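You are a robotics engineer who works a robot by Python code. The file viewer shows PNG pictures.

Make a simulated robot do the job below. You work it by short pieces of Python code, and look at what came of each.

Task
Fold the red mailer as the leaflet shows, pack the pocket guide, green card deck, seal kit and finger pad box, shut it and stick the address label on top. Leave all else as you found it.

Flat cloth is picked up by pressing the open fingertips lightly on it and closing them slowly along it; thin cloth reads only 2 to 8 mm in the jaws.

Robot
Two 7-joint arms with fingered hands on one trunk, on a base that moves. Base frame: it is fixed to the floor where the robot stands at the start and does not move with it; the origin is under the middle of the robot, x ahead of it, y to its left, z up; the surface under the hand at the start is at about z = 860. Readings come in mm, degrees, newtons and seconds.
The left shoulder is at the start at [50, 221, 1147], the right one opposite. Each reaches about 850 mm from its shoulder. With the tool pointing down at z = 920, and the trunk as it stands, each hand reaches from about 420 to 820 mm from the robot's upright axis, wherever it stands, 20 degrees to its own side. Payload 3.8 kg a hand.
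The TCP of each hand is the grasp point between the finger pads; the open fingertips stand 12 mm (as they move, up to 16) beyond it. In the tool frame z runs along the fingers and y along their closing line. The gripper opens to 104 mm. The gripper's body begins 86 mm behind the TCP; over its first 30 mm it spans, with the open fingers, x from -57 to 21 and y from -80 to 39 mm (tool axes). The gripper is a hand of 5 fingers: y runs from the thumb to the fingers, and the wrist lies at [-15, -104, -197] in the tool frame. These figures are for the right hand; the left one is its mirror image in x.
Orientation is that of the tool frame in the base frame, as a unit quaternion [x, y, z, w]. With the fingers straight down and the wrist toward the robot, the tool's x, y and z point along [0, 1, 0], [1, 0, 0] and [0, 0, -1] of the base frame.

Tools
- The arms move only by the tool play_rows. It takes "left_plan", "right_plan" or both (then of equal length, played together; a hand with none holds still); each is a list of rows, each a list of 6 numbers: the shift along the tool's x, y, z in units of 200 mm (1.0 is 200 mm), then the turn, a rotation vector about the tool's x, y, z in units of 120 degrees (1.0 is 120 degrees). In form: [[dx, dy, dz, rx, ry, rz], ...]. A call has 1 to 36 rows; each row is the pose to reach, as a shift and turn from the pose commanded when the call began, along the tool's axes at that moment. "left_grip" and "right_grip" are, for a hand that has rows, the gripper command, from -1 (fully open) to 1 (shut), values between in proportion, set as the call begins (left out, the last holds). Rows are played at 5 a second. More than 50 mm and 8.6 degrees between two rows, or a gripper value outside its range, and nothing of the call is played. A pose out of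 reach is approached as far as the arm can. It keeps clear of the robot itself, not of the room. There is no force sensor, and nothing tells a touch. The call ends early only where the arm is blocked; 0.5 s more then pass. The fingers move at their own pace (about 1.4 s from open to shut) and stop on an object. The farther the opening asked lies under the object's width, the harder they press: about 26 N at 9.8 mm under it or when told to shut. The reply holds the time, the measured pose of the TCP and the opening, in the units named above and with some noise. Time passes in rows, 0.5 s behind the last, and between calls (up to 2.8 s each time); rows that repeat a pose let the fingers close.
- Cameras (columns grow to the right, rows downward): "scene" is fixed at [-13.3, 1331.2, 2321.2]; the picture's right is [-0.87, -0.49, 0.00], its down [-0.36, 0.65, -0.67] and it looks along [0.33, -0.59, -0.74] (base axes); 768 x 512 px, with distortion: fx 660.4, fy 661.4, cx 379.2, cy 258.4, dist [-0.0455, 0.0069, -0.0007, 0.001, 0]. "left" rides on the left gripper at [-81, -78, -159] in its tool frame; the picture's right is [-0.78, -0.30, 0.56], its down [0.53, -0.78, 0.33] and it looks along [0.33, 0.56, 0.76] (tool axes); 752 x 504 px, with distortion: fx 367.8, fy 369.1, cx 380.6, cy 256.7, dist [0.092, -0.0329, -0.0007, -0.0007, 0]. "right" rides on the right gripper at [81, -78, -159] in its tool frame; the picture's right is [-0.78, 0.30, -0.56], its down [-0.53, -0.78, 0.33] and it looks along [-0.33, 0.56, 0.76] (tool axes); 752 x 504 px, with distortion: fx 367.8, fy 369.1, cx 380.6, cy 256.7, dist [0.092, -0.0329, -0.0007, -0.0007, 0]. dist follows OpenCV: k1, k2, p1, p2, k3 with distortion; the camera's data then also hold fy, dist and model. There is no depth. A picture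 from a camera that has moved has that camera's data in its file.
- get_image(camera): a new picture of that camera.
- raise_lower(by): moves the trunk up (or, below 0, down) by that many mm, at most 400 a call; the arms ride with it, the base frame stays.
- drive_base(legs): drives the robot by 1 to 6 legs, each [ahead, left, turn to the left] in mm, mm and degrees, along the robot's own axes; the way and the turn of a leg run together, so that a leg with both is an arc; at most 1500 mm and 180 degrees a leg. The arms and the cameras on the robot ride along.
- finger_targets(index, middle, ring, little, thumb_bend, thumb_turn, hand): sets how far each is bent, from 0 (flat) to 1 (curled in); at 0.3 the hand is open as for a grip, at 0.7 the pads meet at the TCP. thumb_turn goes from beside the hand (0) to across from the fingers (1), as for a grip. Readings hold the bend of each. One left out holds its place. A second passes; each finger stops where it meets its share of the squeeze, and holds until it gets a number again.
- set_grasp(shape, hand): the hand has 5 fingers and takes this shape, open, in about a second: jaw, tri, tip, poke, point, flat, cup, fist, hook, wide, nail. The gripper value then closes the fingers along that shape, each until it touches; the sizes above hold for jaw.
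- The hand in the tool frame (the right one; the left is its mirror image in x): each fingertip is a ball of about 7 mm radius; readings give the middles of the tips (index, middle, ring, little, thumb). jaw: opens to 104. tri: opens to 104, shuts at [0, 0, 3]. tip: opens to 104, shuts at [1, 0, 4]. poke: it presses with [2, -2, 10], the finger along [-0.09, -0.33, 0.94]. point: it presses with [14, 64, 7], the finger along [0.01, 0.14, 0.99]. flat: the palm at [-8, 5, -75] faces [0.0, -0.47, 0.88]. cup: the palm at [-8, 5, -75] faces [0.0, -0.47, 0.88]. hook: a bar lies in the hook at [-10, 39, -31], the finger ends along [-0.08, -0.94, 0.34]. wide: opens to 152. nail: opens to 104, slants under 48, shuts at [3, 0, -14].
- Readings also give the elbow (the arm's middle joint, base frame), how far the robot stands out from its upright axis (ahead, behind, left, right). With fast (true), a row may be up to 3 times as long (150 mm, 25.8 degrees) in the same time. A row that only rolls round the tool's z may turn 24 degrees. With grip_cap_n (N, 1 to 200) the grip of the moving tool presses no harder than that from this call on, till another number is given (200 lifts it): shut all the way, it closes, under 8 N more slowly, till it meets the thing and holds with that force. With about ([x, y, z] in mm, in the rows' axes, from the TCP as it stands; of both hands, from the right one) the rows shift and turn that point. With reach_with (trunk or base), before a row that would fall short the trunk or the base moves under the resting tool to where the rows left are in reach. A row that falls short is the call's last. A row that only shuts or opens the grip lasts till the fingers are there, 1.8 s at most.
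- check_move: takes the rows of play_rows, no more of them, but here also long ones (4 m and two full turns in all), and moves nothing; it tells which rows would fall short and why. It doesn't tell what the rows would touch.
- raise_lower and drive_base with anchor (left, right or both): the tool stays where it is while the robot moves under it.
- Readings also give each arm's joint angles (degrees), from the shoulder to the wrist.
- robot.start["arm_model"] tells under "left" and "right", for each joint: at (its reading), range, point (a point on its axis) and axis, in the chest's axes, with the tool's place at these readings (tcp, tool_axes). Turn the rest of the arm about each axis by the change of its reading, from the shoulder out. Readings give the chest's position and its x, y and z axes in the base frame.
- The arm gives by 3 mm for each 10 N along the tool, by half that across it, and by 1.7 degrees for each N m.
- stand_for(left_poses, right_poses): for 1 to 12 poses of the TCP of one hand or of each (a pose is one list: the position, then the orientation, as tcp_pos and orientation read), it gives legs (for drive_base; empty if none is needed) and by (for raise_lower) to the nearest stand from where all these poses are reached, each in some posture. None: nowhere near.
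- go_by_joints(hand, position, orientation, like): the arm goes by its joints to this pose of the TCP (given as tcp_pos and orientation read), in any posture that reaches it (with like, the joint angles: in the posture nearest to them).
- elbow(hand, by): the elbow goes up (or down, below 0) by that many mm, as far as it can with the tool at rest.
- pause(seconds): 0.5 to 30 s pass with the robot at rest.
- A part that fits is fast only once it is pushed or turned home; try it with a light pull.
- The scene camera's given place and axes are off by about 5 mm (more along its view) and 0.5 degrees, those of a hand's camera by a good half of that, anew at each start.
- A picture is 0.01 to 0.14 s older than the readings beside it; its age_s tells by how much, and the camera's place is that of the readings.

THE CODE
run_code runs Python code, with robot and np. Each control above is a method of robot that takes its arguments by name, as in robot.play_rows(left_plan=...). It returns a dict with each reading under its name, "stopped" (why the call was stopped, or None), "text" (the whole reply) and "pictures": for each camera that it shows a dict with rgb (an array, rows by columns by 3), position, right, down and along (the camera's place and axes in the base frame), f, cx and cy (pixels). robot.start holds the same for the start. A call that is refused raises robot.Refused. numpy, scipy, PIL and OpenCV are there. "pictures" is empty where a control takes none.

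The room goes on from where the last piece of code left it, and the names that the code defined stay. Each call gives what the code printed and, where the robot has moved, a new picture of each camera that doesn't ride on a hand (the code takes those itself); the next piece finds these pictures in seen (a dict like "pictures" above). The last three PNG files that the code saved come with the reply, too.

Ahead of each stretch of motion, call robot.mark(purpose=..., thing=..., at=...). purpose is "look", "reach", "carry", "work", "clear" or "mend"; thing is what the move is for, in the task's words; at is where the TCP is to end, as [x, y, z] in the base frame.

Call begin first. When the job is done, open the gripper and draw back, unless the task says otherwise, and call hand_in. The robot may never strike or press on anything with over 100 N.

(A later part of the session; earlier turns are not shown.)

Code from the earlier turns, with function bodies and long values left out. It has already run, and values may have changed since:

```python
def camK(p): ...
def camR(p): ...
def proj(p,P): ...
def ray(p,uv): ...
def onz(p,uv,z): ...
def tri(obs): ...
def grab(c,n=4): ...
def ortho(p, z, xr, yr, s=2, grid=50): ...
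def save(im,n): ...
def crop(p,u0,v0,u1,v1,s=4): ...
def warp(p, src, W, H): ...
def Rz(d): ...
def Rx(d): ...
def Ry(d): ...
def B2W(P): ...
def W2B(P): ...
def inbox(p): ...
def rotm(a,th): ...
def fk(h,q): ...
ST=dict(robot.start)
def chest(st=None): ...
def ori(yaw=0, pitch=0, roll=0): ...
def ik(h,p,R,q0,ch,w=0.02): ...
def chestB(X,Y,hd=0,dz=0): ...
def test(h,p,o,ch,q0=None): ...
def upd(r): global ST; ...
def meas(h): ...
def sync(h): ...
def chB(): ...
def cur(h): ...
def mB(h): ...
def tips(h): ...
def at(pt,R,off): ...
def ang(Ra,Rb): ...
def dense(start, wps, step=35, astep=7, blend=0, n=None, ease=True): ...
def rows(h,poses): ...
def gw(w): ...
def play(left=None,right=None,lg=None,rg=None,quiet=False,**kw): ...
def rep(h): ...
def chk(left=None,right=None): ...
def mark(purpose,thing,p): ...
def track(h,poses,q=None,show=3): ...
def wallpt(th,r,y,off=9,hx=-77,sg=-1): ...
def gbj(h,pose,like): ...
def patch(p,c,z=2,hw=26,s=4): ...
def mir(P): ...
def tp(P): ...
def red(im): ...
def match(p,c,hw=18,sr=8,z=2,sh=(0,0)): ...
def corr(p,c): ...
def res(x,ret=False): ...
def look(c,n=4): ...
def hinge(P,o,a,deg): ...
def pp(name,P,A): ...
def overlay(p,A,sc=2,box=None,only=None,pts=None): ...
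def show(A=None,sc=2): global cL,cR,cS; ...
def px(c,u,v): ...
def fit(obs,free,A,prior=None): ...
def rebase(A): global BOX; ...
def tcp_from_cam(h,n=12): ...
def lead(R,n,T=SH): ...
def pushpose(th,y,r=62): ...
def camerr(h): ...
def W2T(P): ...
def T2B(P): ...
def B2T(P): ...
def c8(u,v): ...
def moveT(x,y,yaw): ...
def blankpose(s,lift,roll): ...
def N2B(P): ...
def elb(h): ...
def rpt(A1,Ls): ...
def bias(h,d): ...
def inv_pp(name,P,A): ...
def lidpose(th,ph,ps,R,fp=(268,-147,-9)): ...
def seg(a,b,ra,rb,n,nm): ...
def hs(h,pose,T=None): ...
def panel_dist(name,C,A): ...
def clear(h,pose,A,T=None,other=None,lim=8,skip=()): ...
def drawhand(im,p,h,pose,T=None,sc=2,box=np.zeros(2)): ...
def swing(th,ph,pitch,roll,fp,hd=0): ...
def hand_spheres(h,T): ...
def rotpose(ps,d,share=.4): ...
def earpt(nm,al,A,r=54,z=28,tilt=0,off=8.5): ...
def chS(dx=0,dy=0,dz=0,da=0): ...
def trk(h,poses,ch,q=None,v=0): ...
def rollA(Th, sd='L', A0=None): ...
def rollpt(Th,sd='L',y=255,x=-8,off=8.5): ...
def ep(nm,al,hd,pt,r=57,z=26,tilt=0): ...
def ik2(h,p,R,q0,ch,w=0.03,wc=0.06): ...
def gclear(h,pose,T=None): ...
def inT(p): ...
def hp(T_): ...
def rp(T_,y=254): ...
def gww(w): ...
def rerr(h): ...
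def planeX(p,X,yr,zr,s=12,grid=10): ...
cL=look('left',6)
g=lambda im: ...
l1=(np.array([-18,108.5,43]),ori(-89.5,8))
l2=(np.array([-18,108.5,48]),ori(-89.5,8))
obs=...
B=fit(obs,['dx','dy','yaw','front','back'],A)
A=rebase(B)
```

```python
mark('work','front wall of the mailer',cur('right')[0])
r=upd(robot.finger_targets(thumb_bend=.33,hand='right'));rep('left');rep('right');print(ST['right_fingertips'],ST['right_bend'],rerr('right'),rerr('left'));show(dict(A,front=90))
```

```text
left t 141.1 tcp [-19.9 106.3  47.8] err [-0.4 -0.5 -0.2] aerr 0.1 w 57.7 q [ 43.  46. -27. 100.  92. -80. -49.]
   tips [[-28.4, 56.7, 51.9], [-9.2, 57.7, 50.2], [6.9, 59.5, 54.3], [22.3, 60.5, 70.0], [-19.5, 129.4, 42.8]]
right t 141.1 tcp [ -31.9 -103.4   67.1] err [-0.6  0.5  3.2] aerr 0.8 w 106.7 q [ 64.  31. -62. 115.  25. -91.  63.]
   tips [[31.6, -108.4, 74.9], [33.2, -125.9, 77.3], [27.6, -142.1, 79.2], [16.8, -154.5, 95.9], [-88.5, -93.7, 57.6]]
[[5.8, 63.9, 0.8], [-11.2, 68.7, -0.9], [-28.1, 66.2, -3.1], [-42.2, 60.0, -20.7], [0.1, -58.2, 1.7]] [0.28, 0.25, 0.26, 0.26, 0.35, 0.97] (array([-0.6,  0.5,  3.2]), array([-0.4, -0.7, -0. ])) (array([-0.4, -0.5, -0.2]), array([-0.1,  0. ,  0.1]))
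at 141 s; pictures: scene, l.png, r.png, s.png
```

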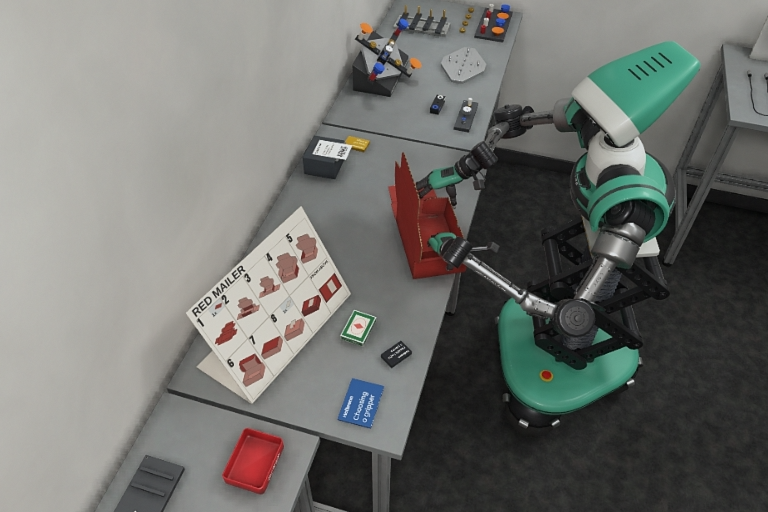

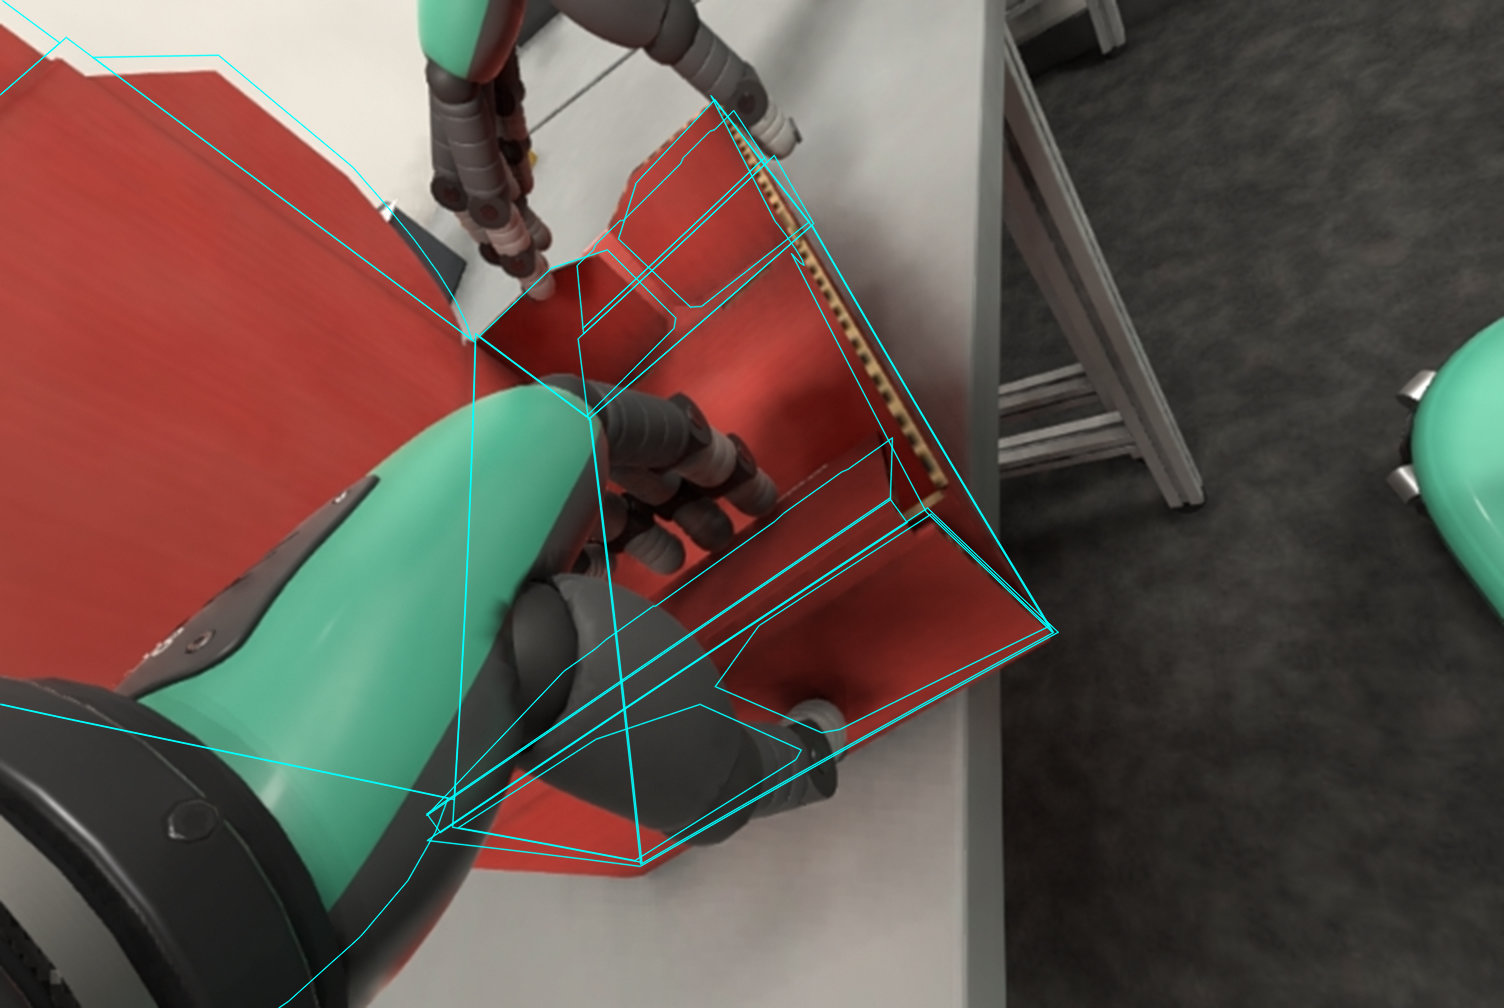

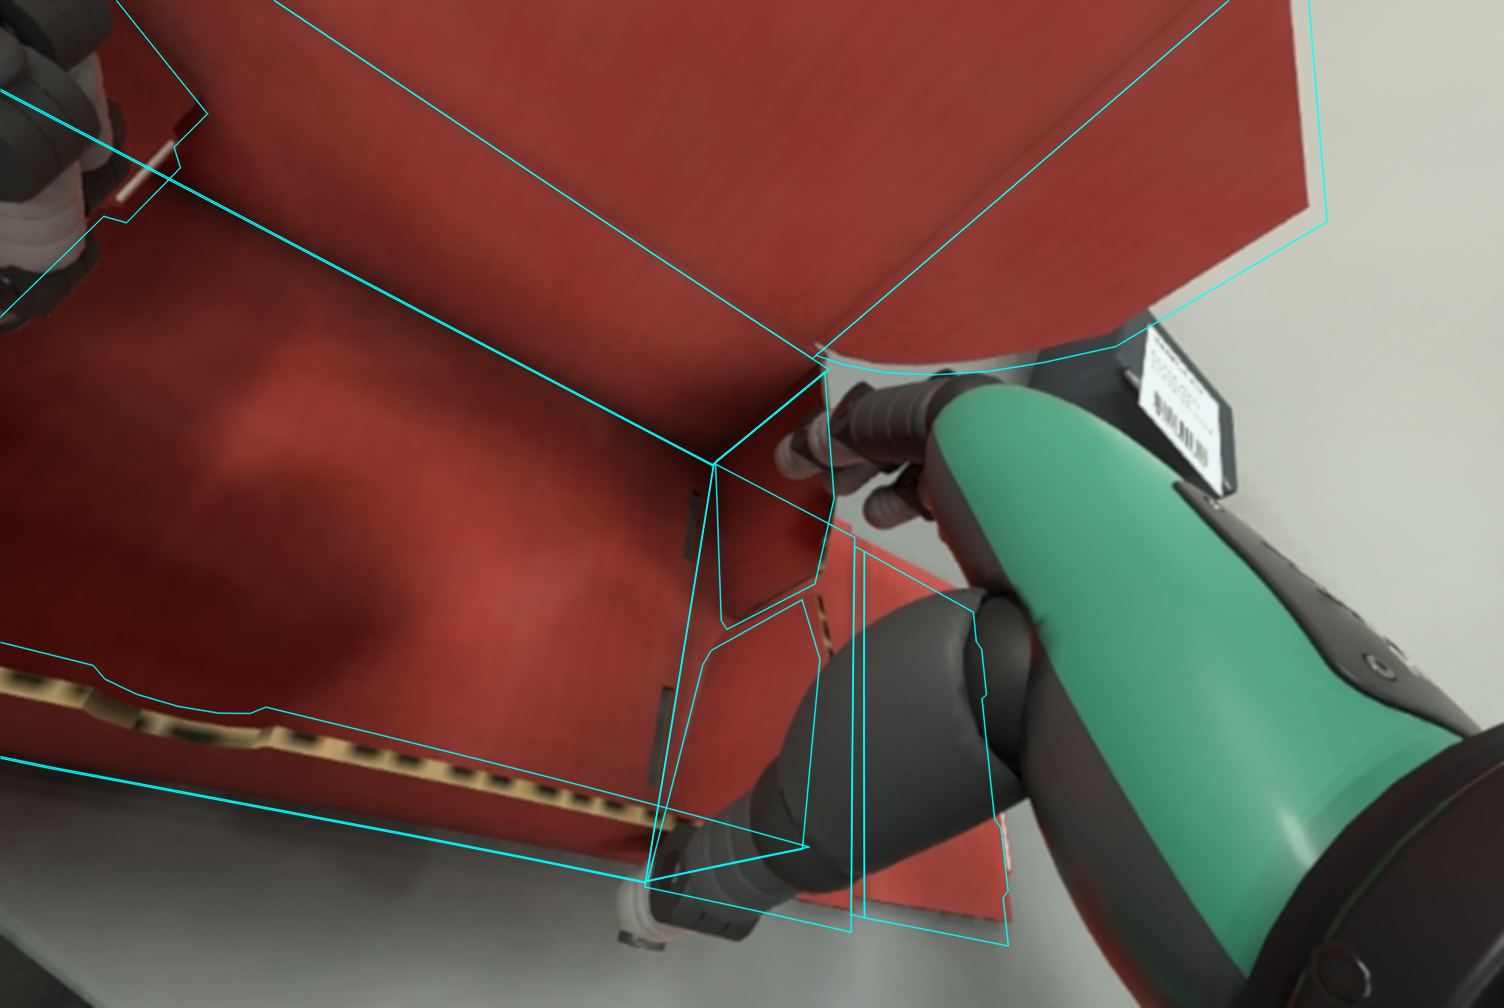

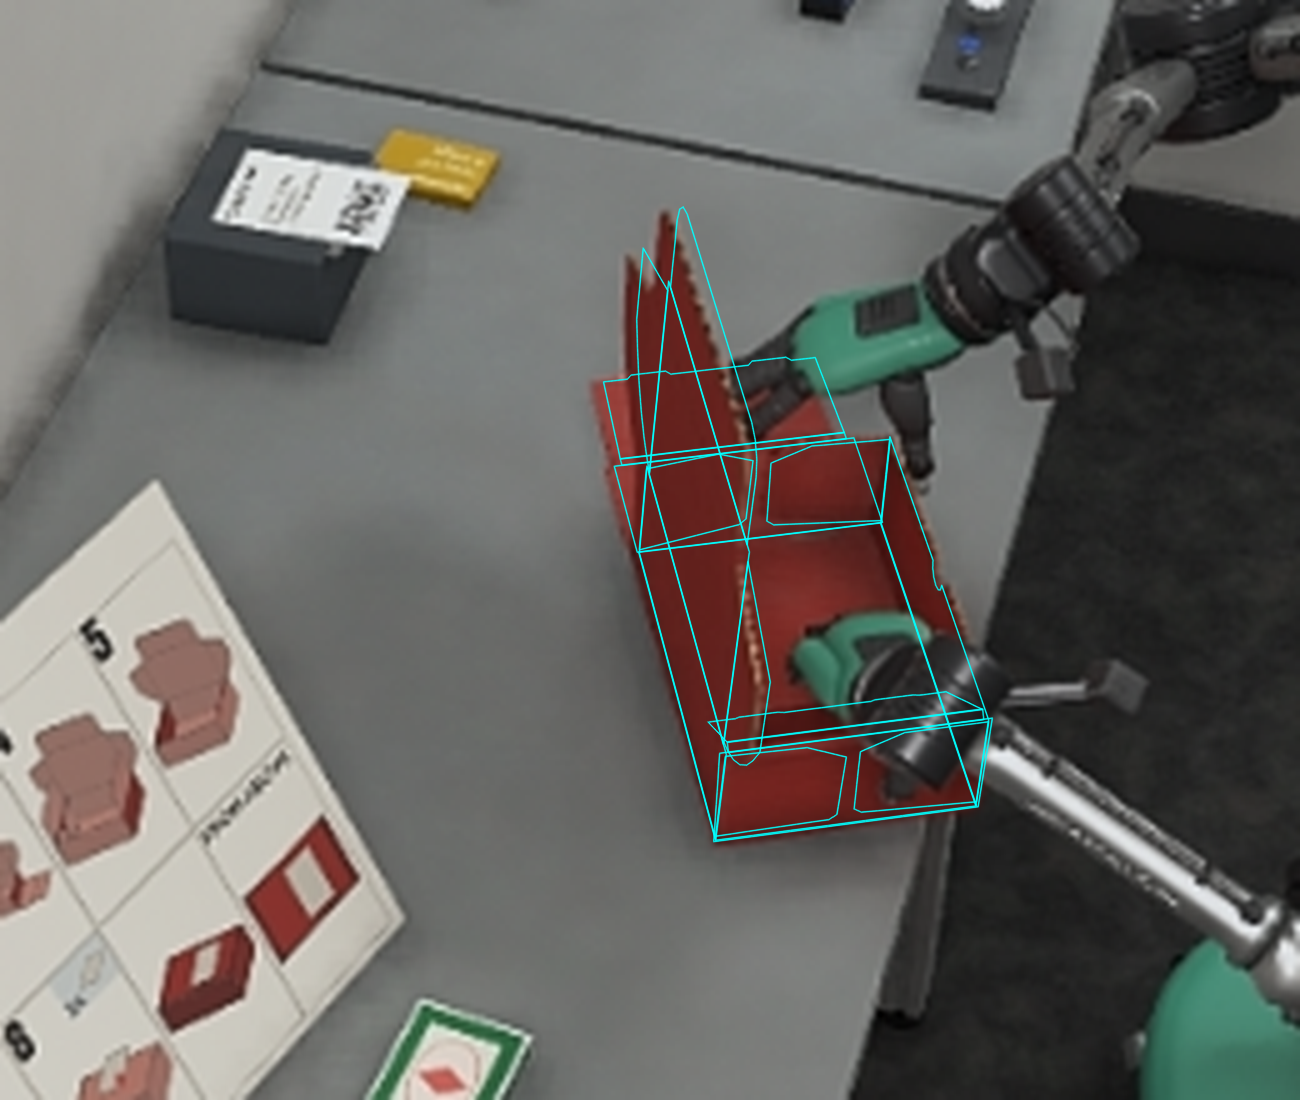

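```python
r=upd(robot.finger_targets(thumb_bend=.41,middle=.30,hand='right'));rep('left');rep('right');print(ST['right_fingertips'],ST['right_bend'],rerr('right'),rerr('left'));show(dict(A,front=90))
```

```text
left t 142.4 tcp [-20.3 106.5  47.9] err [-0.8 -0.3 -0.1] aerr 0.1 w 58.3 q [ 43.  46. -27. 100.  92. -80. -49.]
   tips [[-27.8, 57.3, 50.8], [-9.6, 57.9, 50.2], [6.5, 59.7, 54.4], [21.8, 60.7, 70.1], [-19.8, 129.6, 42.9]]
right t 142.4 tcp [ -32.9 -102.6   67.6] err [-1.6  1.4  3.7] aerr 1.4 w 96.2 q [ 64.  31. -62. 116.  24. -91.  63.]
   tips [[30.5, -107.4, 76.1], [32.7, -124.7, 75.6], [26.5, -141.1, 80.5], [15.6, -153.5, 97.1], [-77.6, -92.1, 60.0]]
[[5.8, 63.9, 0.8], [-10.8, 68.8, 2.1], [-28.1, 66.2, -3.1], [-42.2, 60.0, -20.7], [2.9, -46.4, 0.8]] [0.28, 0.25, 0.26, 0.27, 0.38, 0.97] (array([-1.6,  1.4,  3.7]), array([-0.5, -1.3,  0.1])) (array([-0.8, -0.3, -0.1]), array([-0.1, -0.1,  0.1]))
at 142 s; pictures: scene, l.png, r.png, s.png
```

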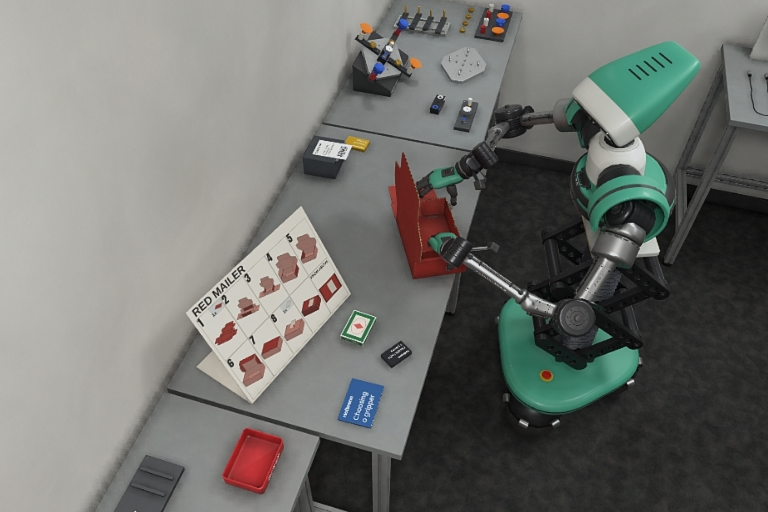

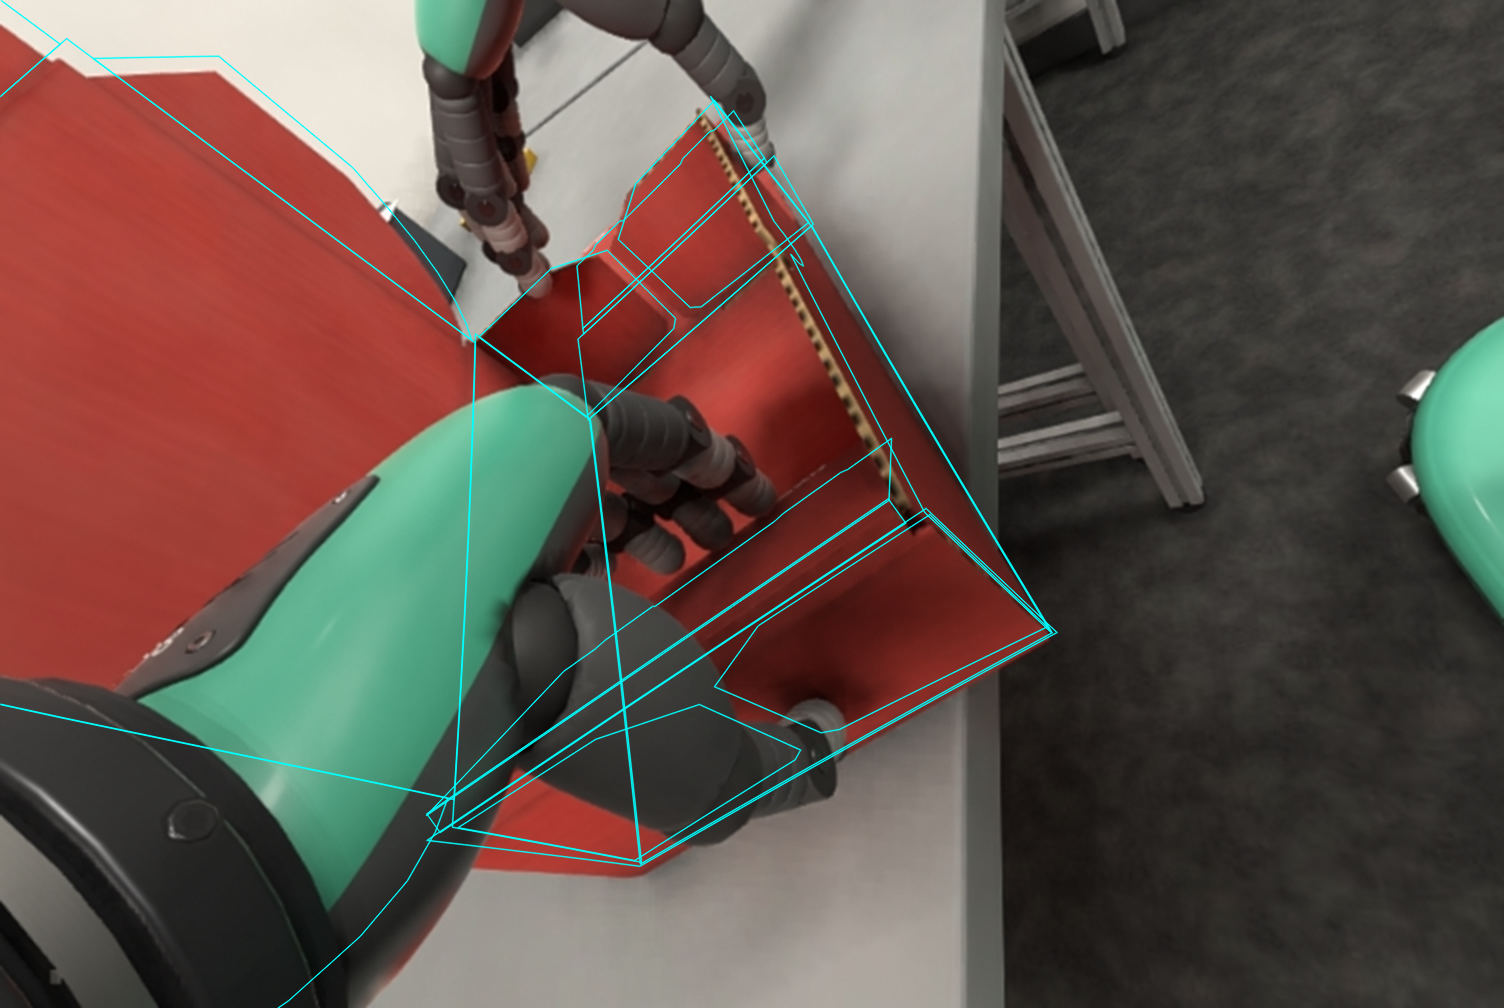

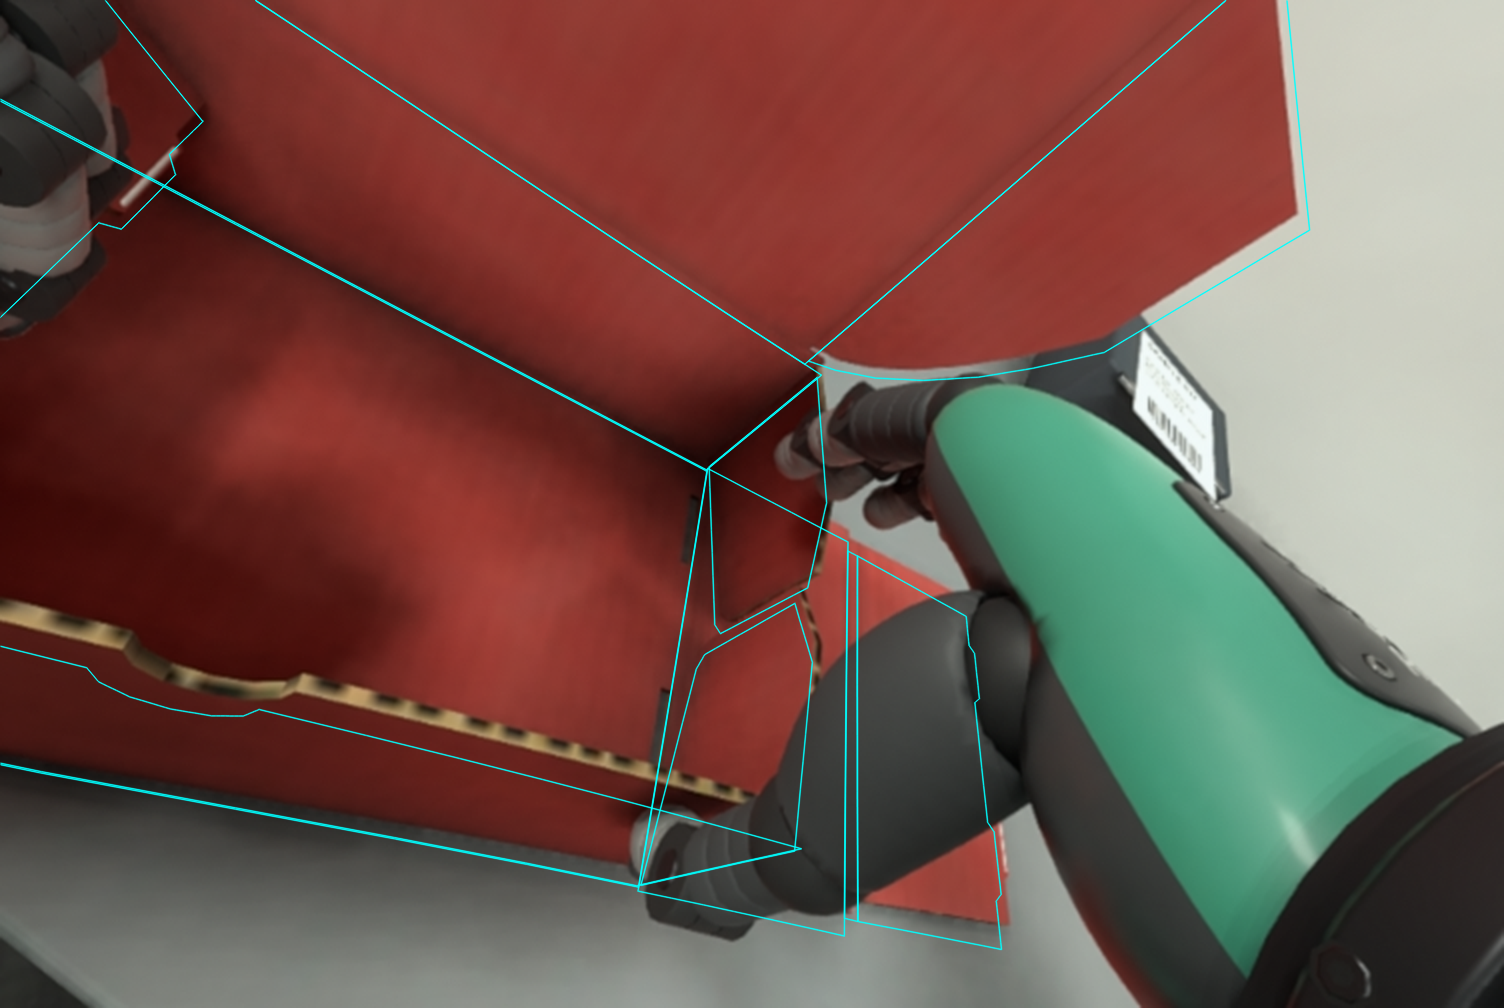

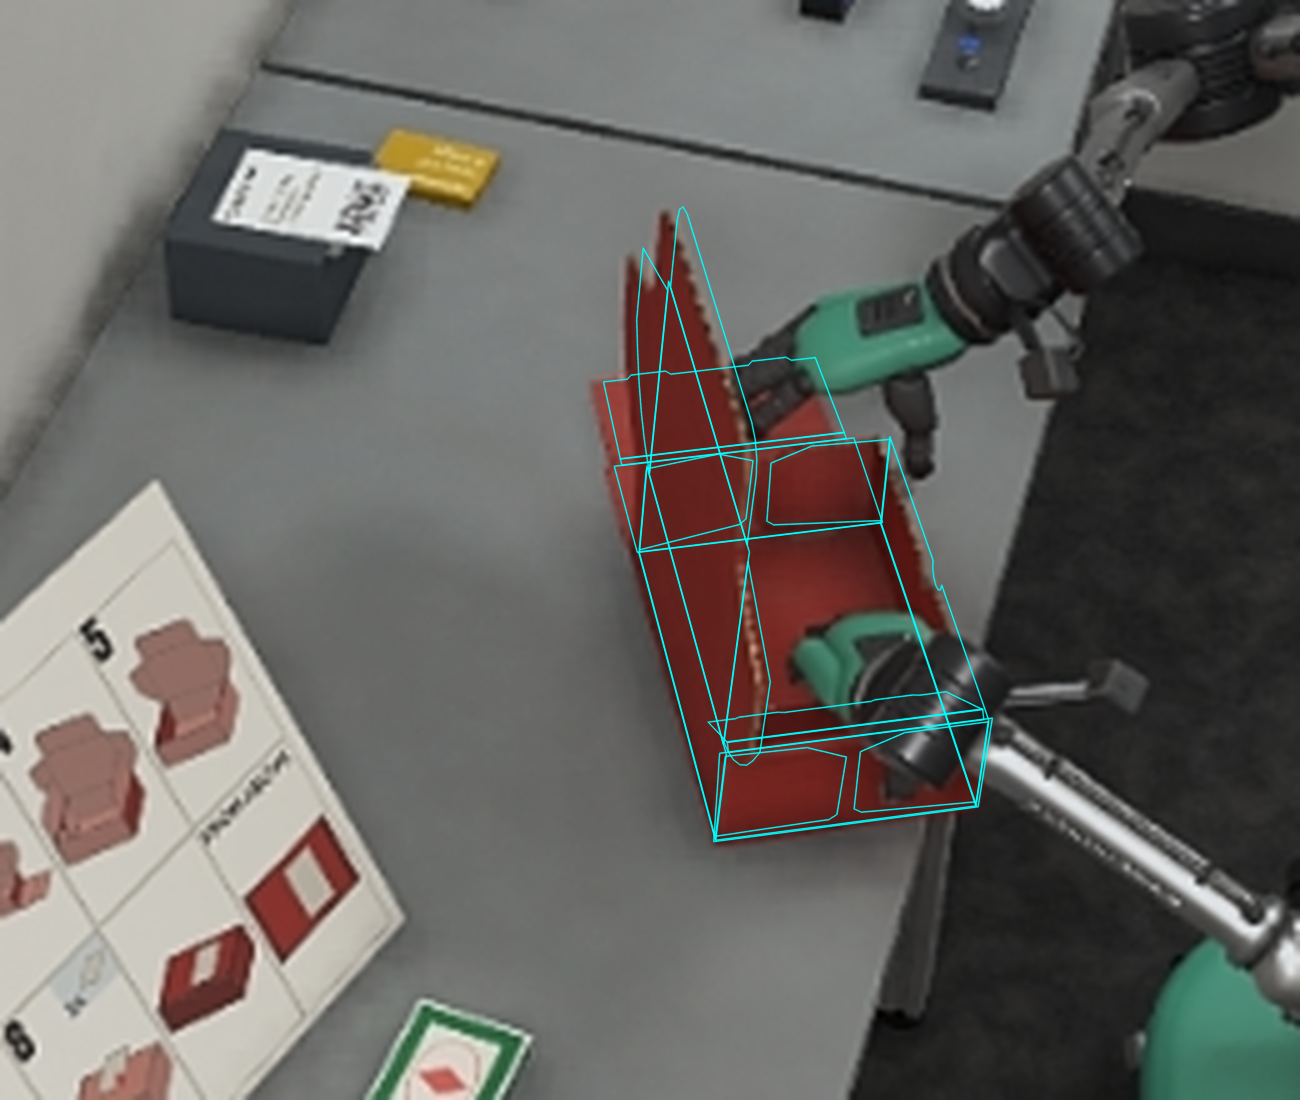

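```python
A=dict(A,front=91.5,back=91)
mark('work','left inner wall of the mailer',cur('left')[0])
r=upd(robot.finger_targets(index=.78,middle=.78,ring=.78,hand='left'));rep('left');rep('right');print(ST['left_fingertips'],ST['left_bend'],rerr('right'),rerr('left'));show(dict(A,sideL=90,stripL=90,innerL=90))
```

```text
left t 143.7 tcp [-20.3 106.4  47.7] err [-0.8 -0.5 -0.3] aerr 0.3 w 23.1 q [ 43.  46. -27. 100.  92. -80. -49.]
   tips [[-29.3, 93.6, 47.6], [-8.9, 97.6, 53.3], [6.7, 100.3, 56.6], [21.3, 59.3, 68.4], [-19.8, 130.4, 41.6]]
right t 143.7 tcp [ -32.7 -103.2   67.8] err [-1.4  0.8  3.9] aerr 1.4 w 96.7 q [ 64.  31. -62. 116.  24. -91.  63.]
   tips [[30.7, -108.0, 76.3], [32.9, -125.2, 75.7], [26.7, -141.7, 80.6], [15.8, -154.1, 97.1], [-79.1, -92.2, 59.4]]
[[-8.7, 12.8, 2.0], [11.6, 9.2, -4.3], [27.1, 6.6, -8.0], [42.8, 48.5, -13.8], [-0.1, -24.7, 2.6]] [0.67, 0.72, 0.72, 0.39, 0.57, 1.0] (array([-1.4,  0.8,  3.9]), array([-0.4, -1.3,  0.1])) (array([-0.8, -0.5, -0.3]), array([-0.3, -0.1, -0.2]))
at 144 s; pictures: scene, l.png, r.png, s.png
```

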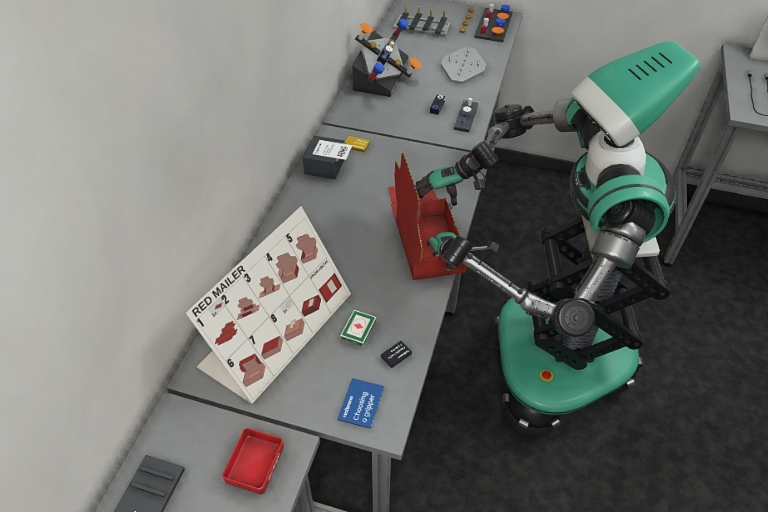

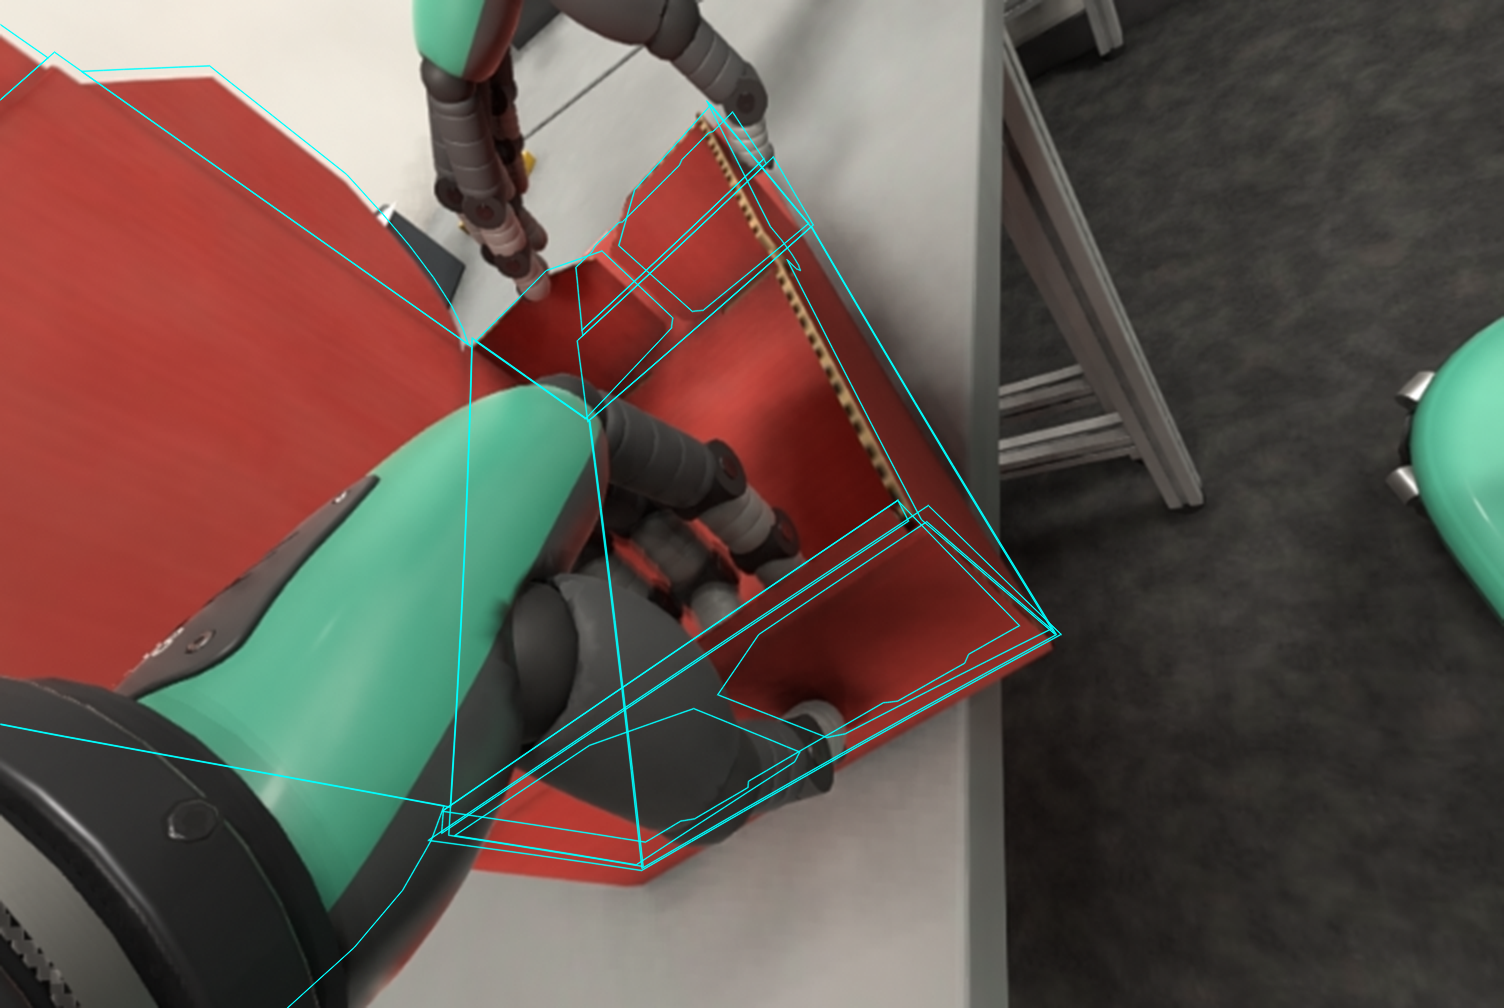

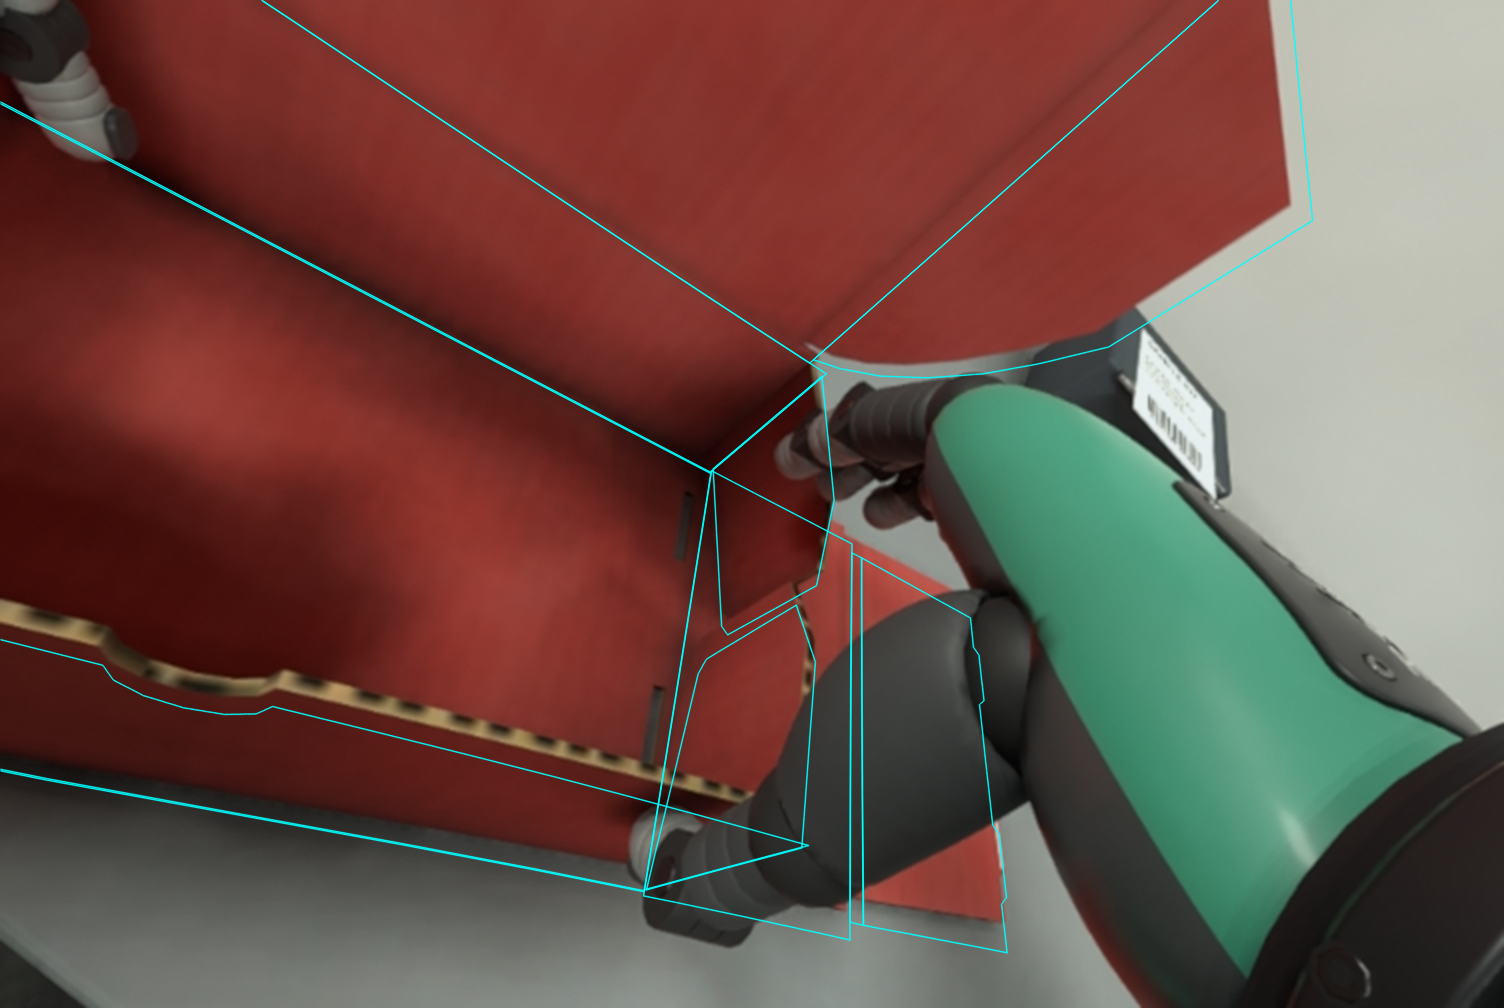

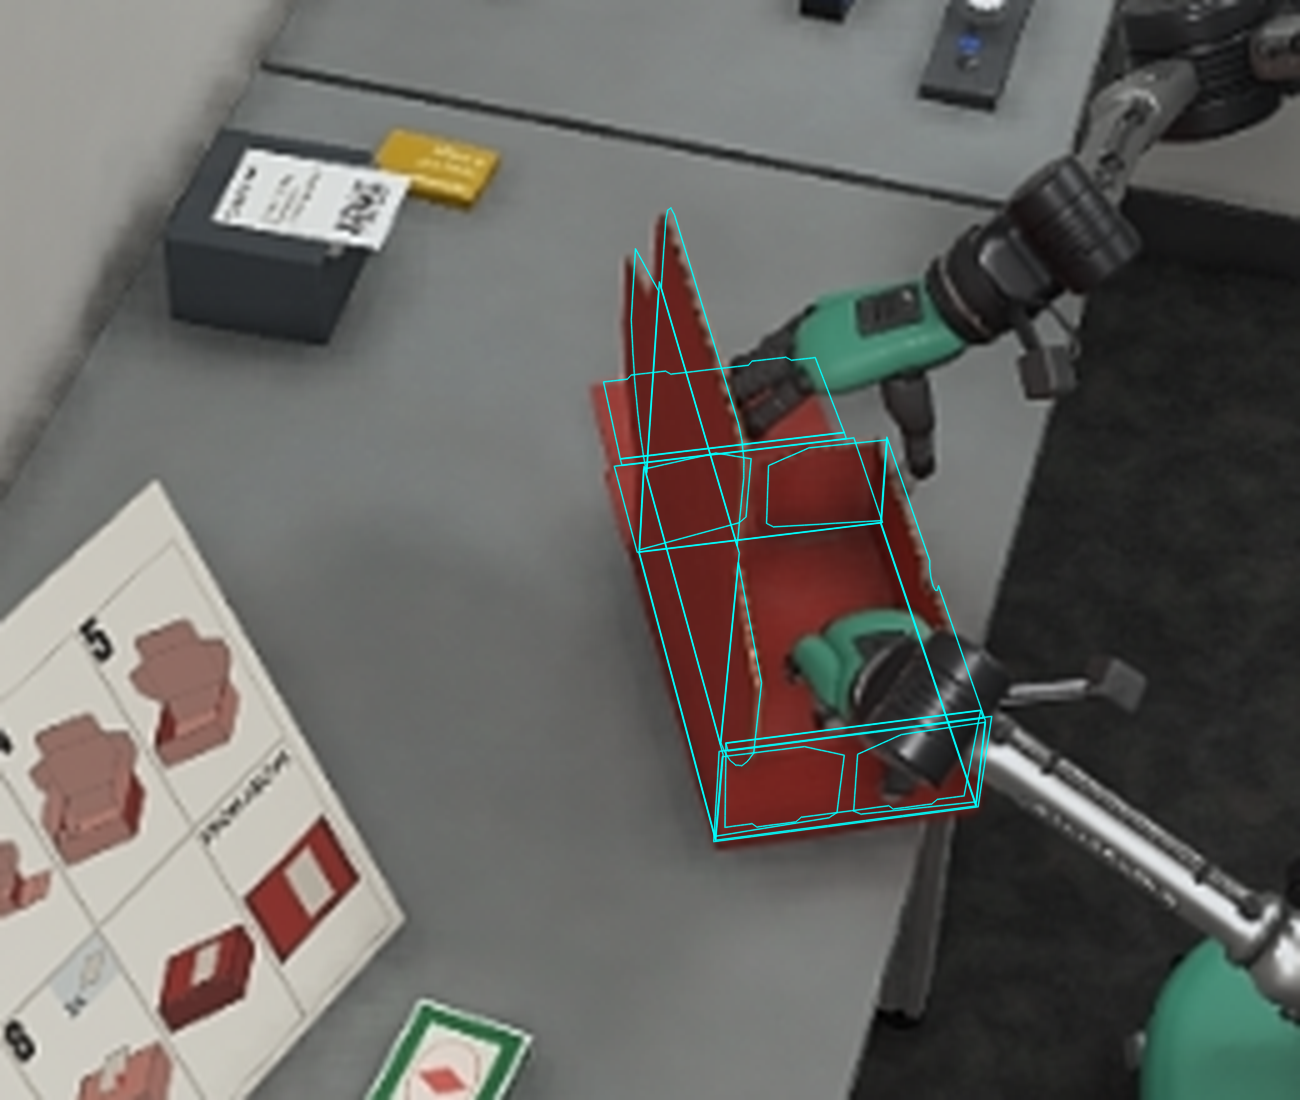

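```python
r=upd(robot.pause(seconds=0.5));rep('left');print(ST['left_fingertips'],ST['left_bend'],rerr('right'),rerr('left'))
cL,cR,cS=look('left'),look('right'),look('scene',8)
obs=[('r','base',(40.5,-115),(684,526)),('r','base',(-40.5,-115),(654,728)),('r','dustR',(273,-176.5),(1291,205)),('l','dustR',(273,-176.5),(213,78)),('l','front',(-152,-118),(700,116)),('r','front',[(-152,-100),(-152,-20)],(460,723)),('s','innerR',(71,-276.5),(590,386)),('s','base',(77.5,122),(716,849)),('l','base',(-77.5,122),(1052,648)),('l','base',(77.5,122),(640,886))]
B=fit(obs,['dx','dy','yaw','front','back'],A);A=rebase(B);rep('left')
save(g(crop(cL,230,170,560,460,4.5)),'c');save(g(crop(cS,390,215,480,290,14)),'c2')
```

```text
left t 145.1 tcp [-19.  106.3  47.6] err [ 0.5 -0.5 -0.4] aerr 0.2 w 21.9 q [ 43.  46. -27. 100.  92. -81. -48.]
   tips [[-28.8, 96.0, 47.4], [-8.9, 108.9, 54.5], [7.3, 116.7, 64.4], [22.5, 58.4, 69.3], [-18.9, 130.5, 41.5]]
[[-9.6, 10.4, 1.7], [10.0, -1.8, -7.3], [26.0, -8.5, -18.2], [42.4, 49.6, -15.1], [-0.4, -24.8, 2.7]] [0.69, 0.75, 0.79, 0.39, 0.56, 1.0] (array([-0.5,  0. ,  0. ]), array([-0.1, -0.1, -0. ])) (array([ 0.5, -0.5, -0.4]), array([0.1, 0.2, 0. ]))
{'dx': 3.4, 'dy': 2.6, 'yaw': 0.5, 'front': 91.1, 'back': 92.8} res [ 4.8 -4.9  1.7 -0.2 24.9 -6.  -0.6 -8.2  1.2 -5.1 -1.3  1.  -0.1 -0.5  0.   3.5  1.5  0.5  0. ]
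BOX {'o': array([521.55,  87.21, 860.  ]), 'a': np.float64(39.955420175436764)}
left t 145.1 tcp [-21.5 104.   47.6] err [ 0.5 -0.5 -0.4] aerr 0.2 w 21.9 q [ 43.  46. -27. 100.  92. -81. -48.]
   tips [[-31.4, 93.7, 47.4], [-11.4, 106.5, 54.5], [4.9, 114.1, 64.4], [19.5, 55.7, 69.3], [-21.2, 128.2, 41.5]]
at 145 s; pictures: scene, c.png, c2.png
```

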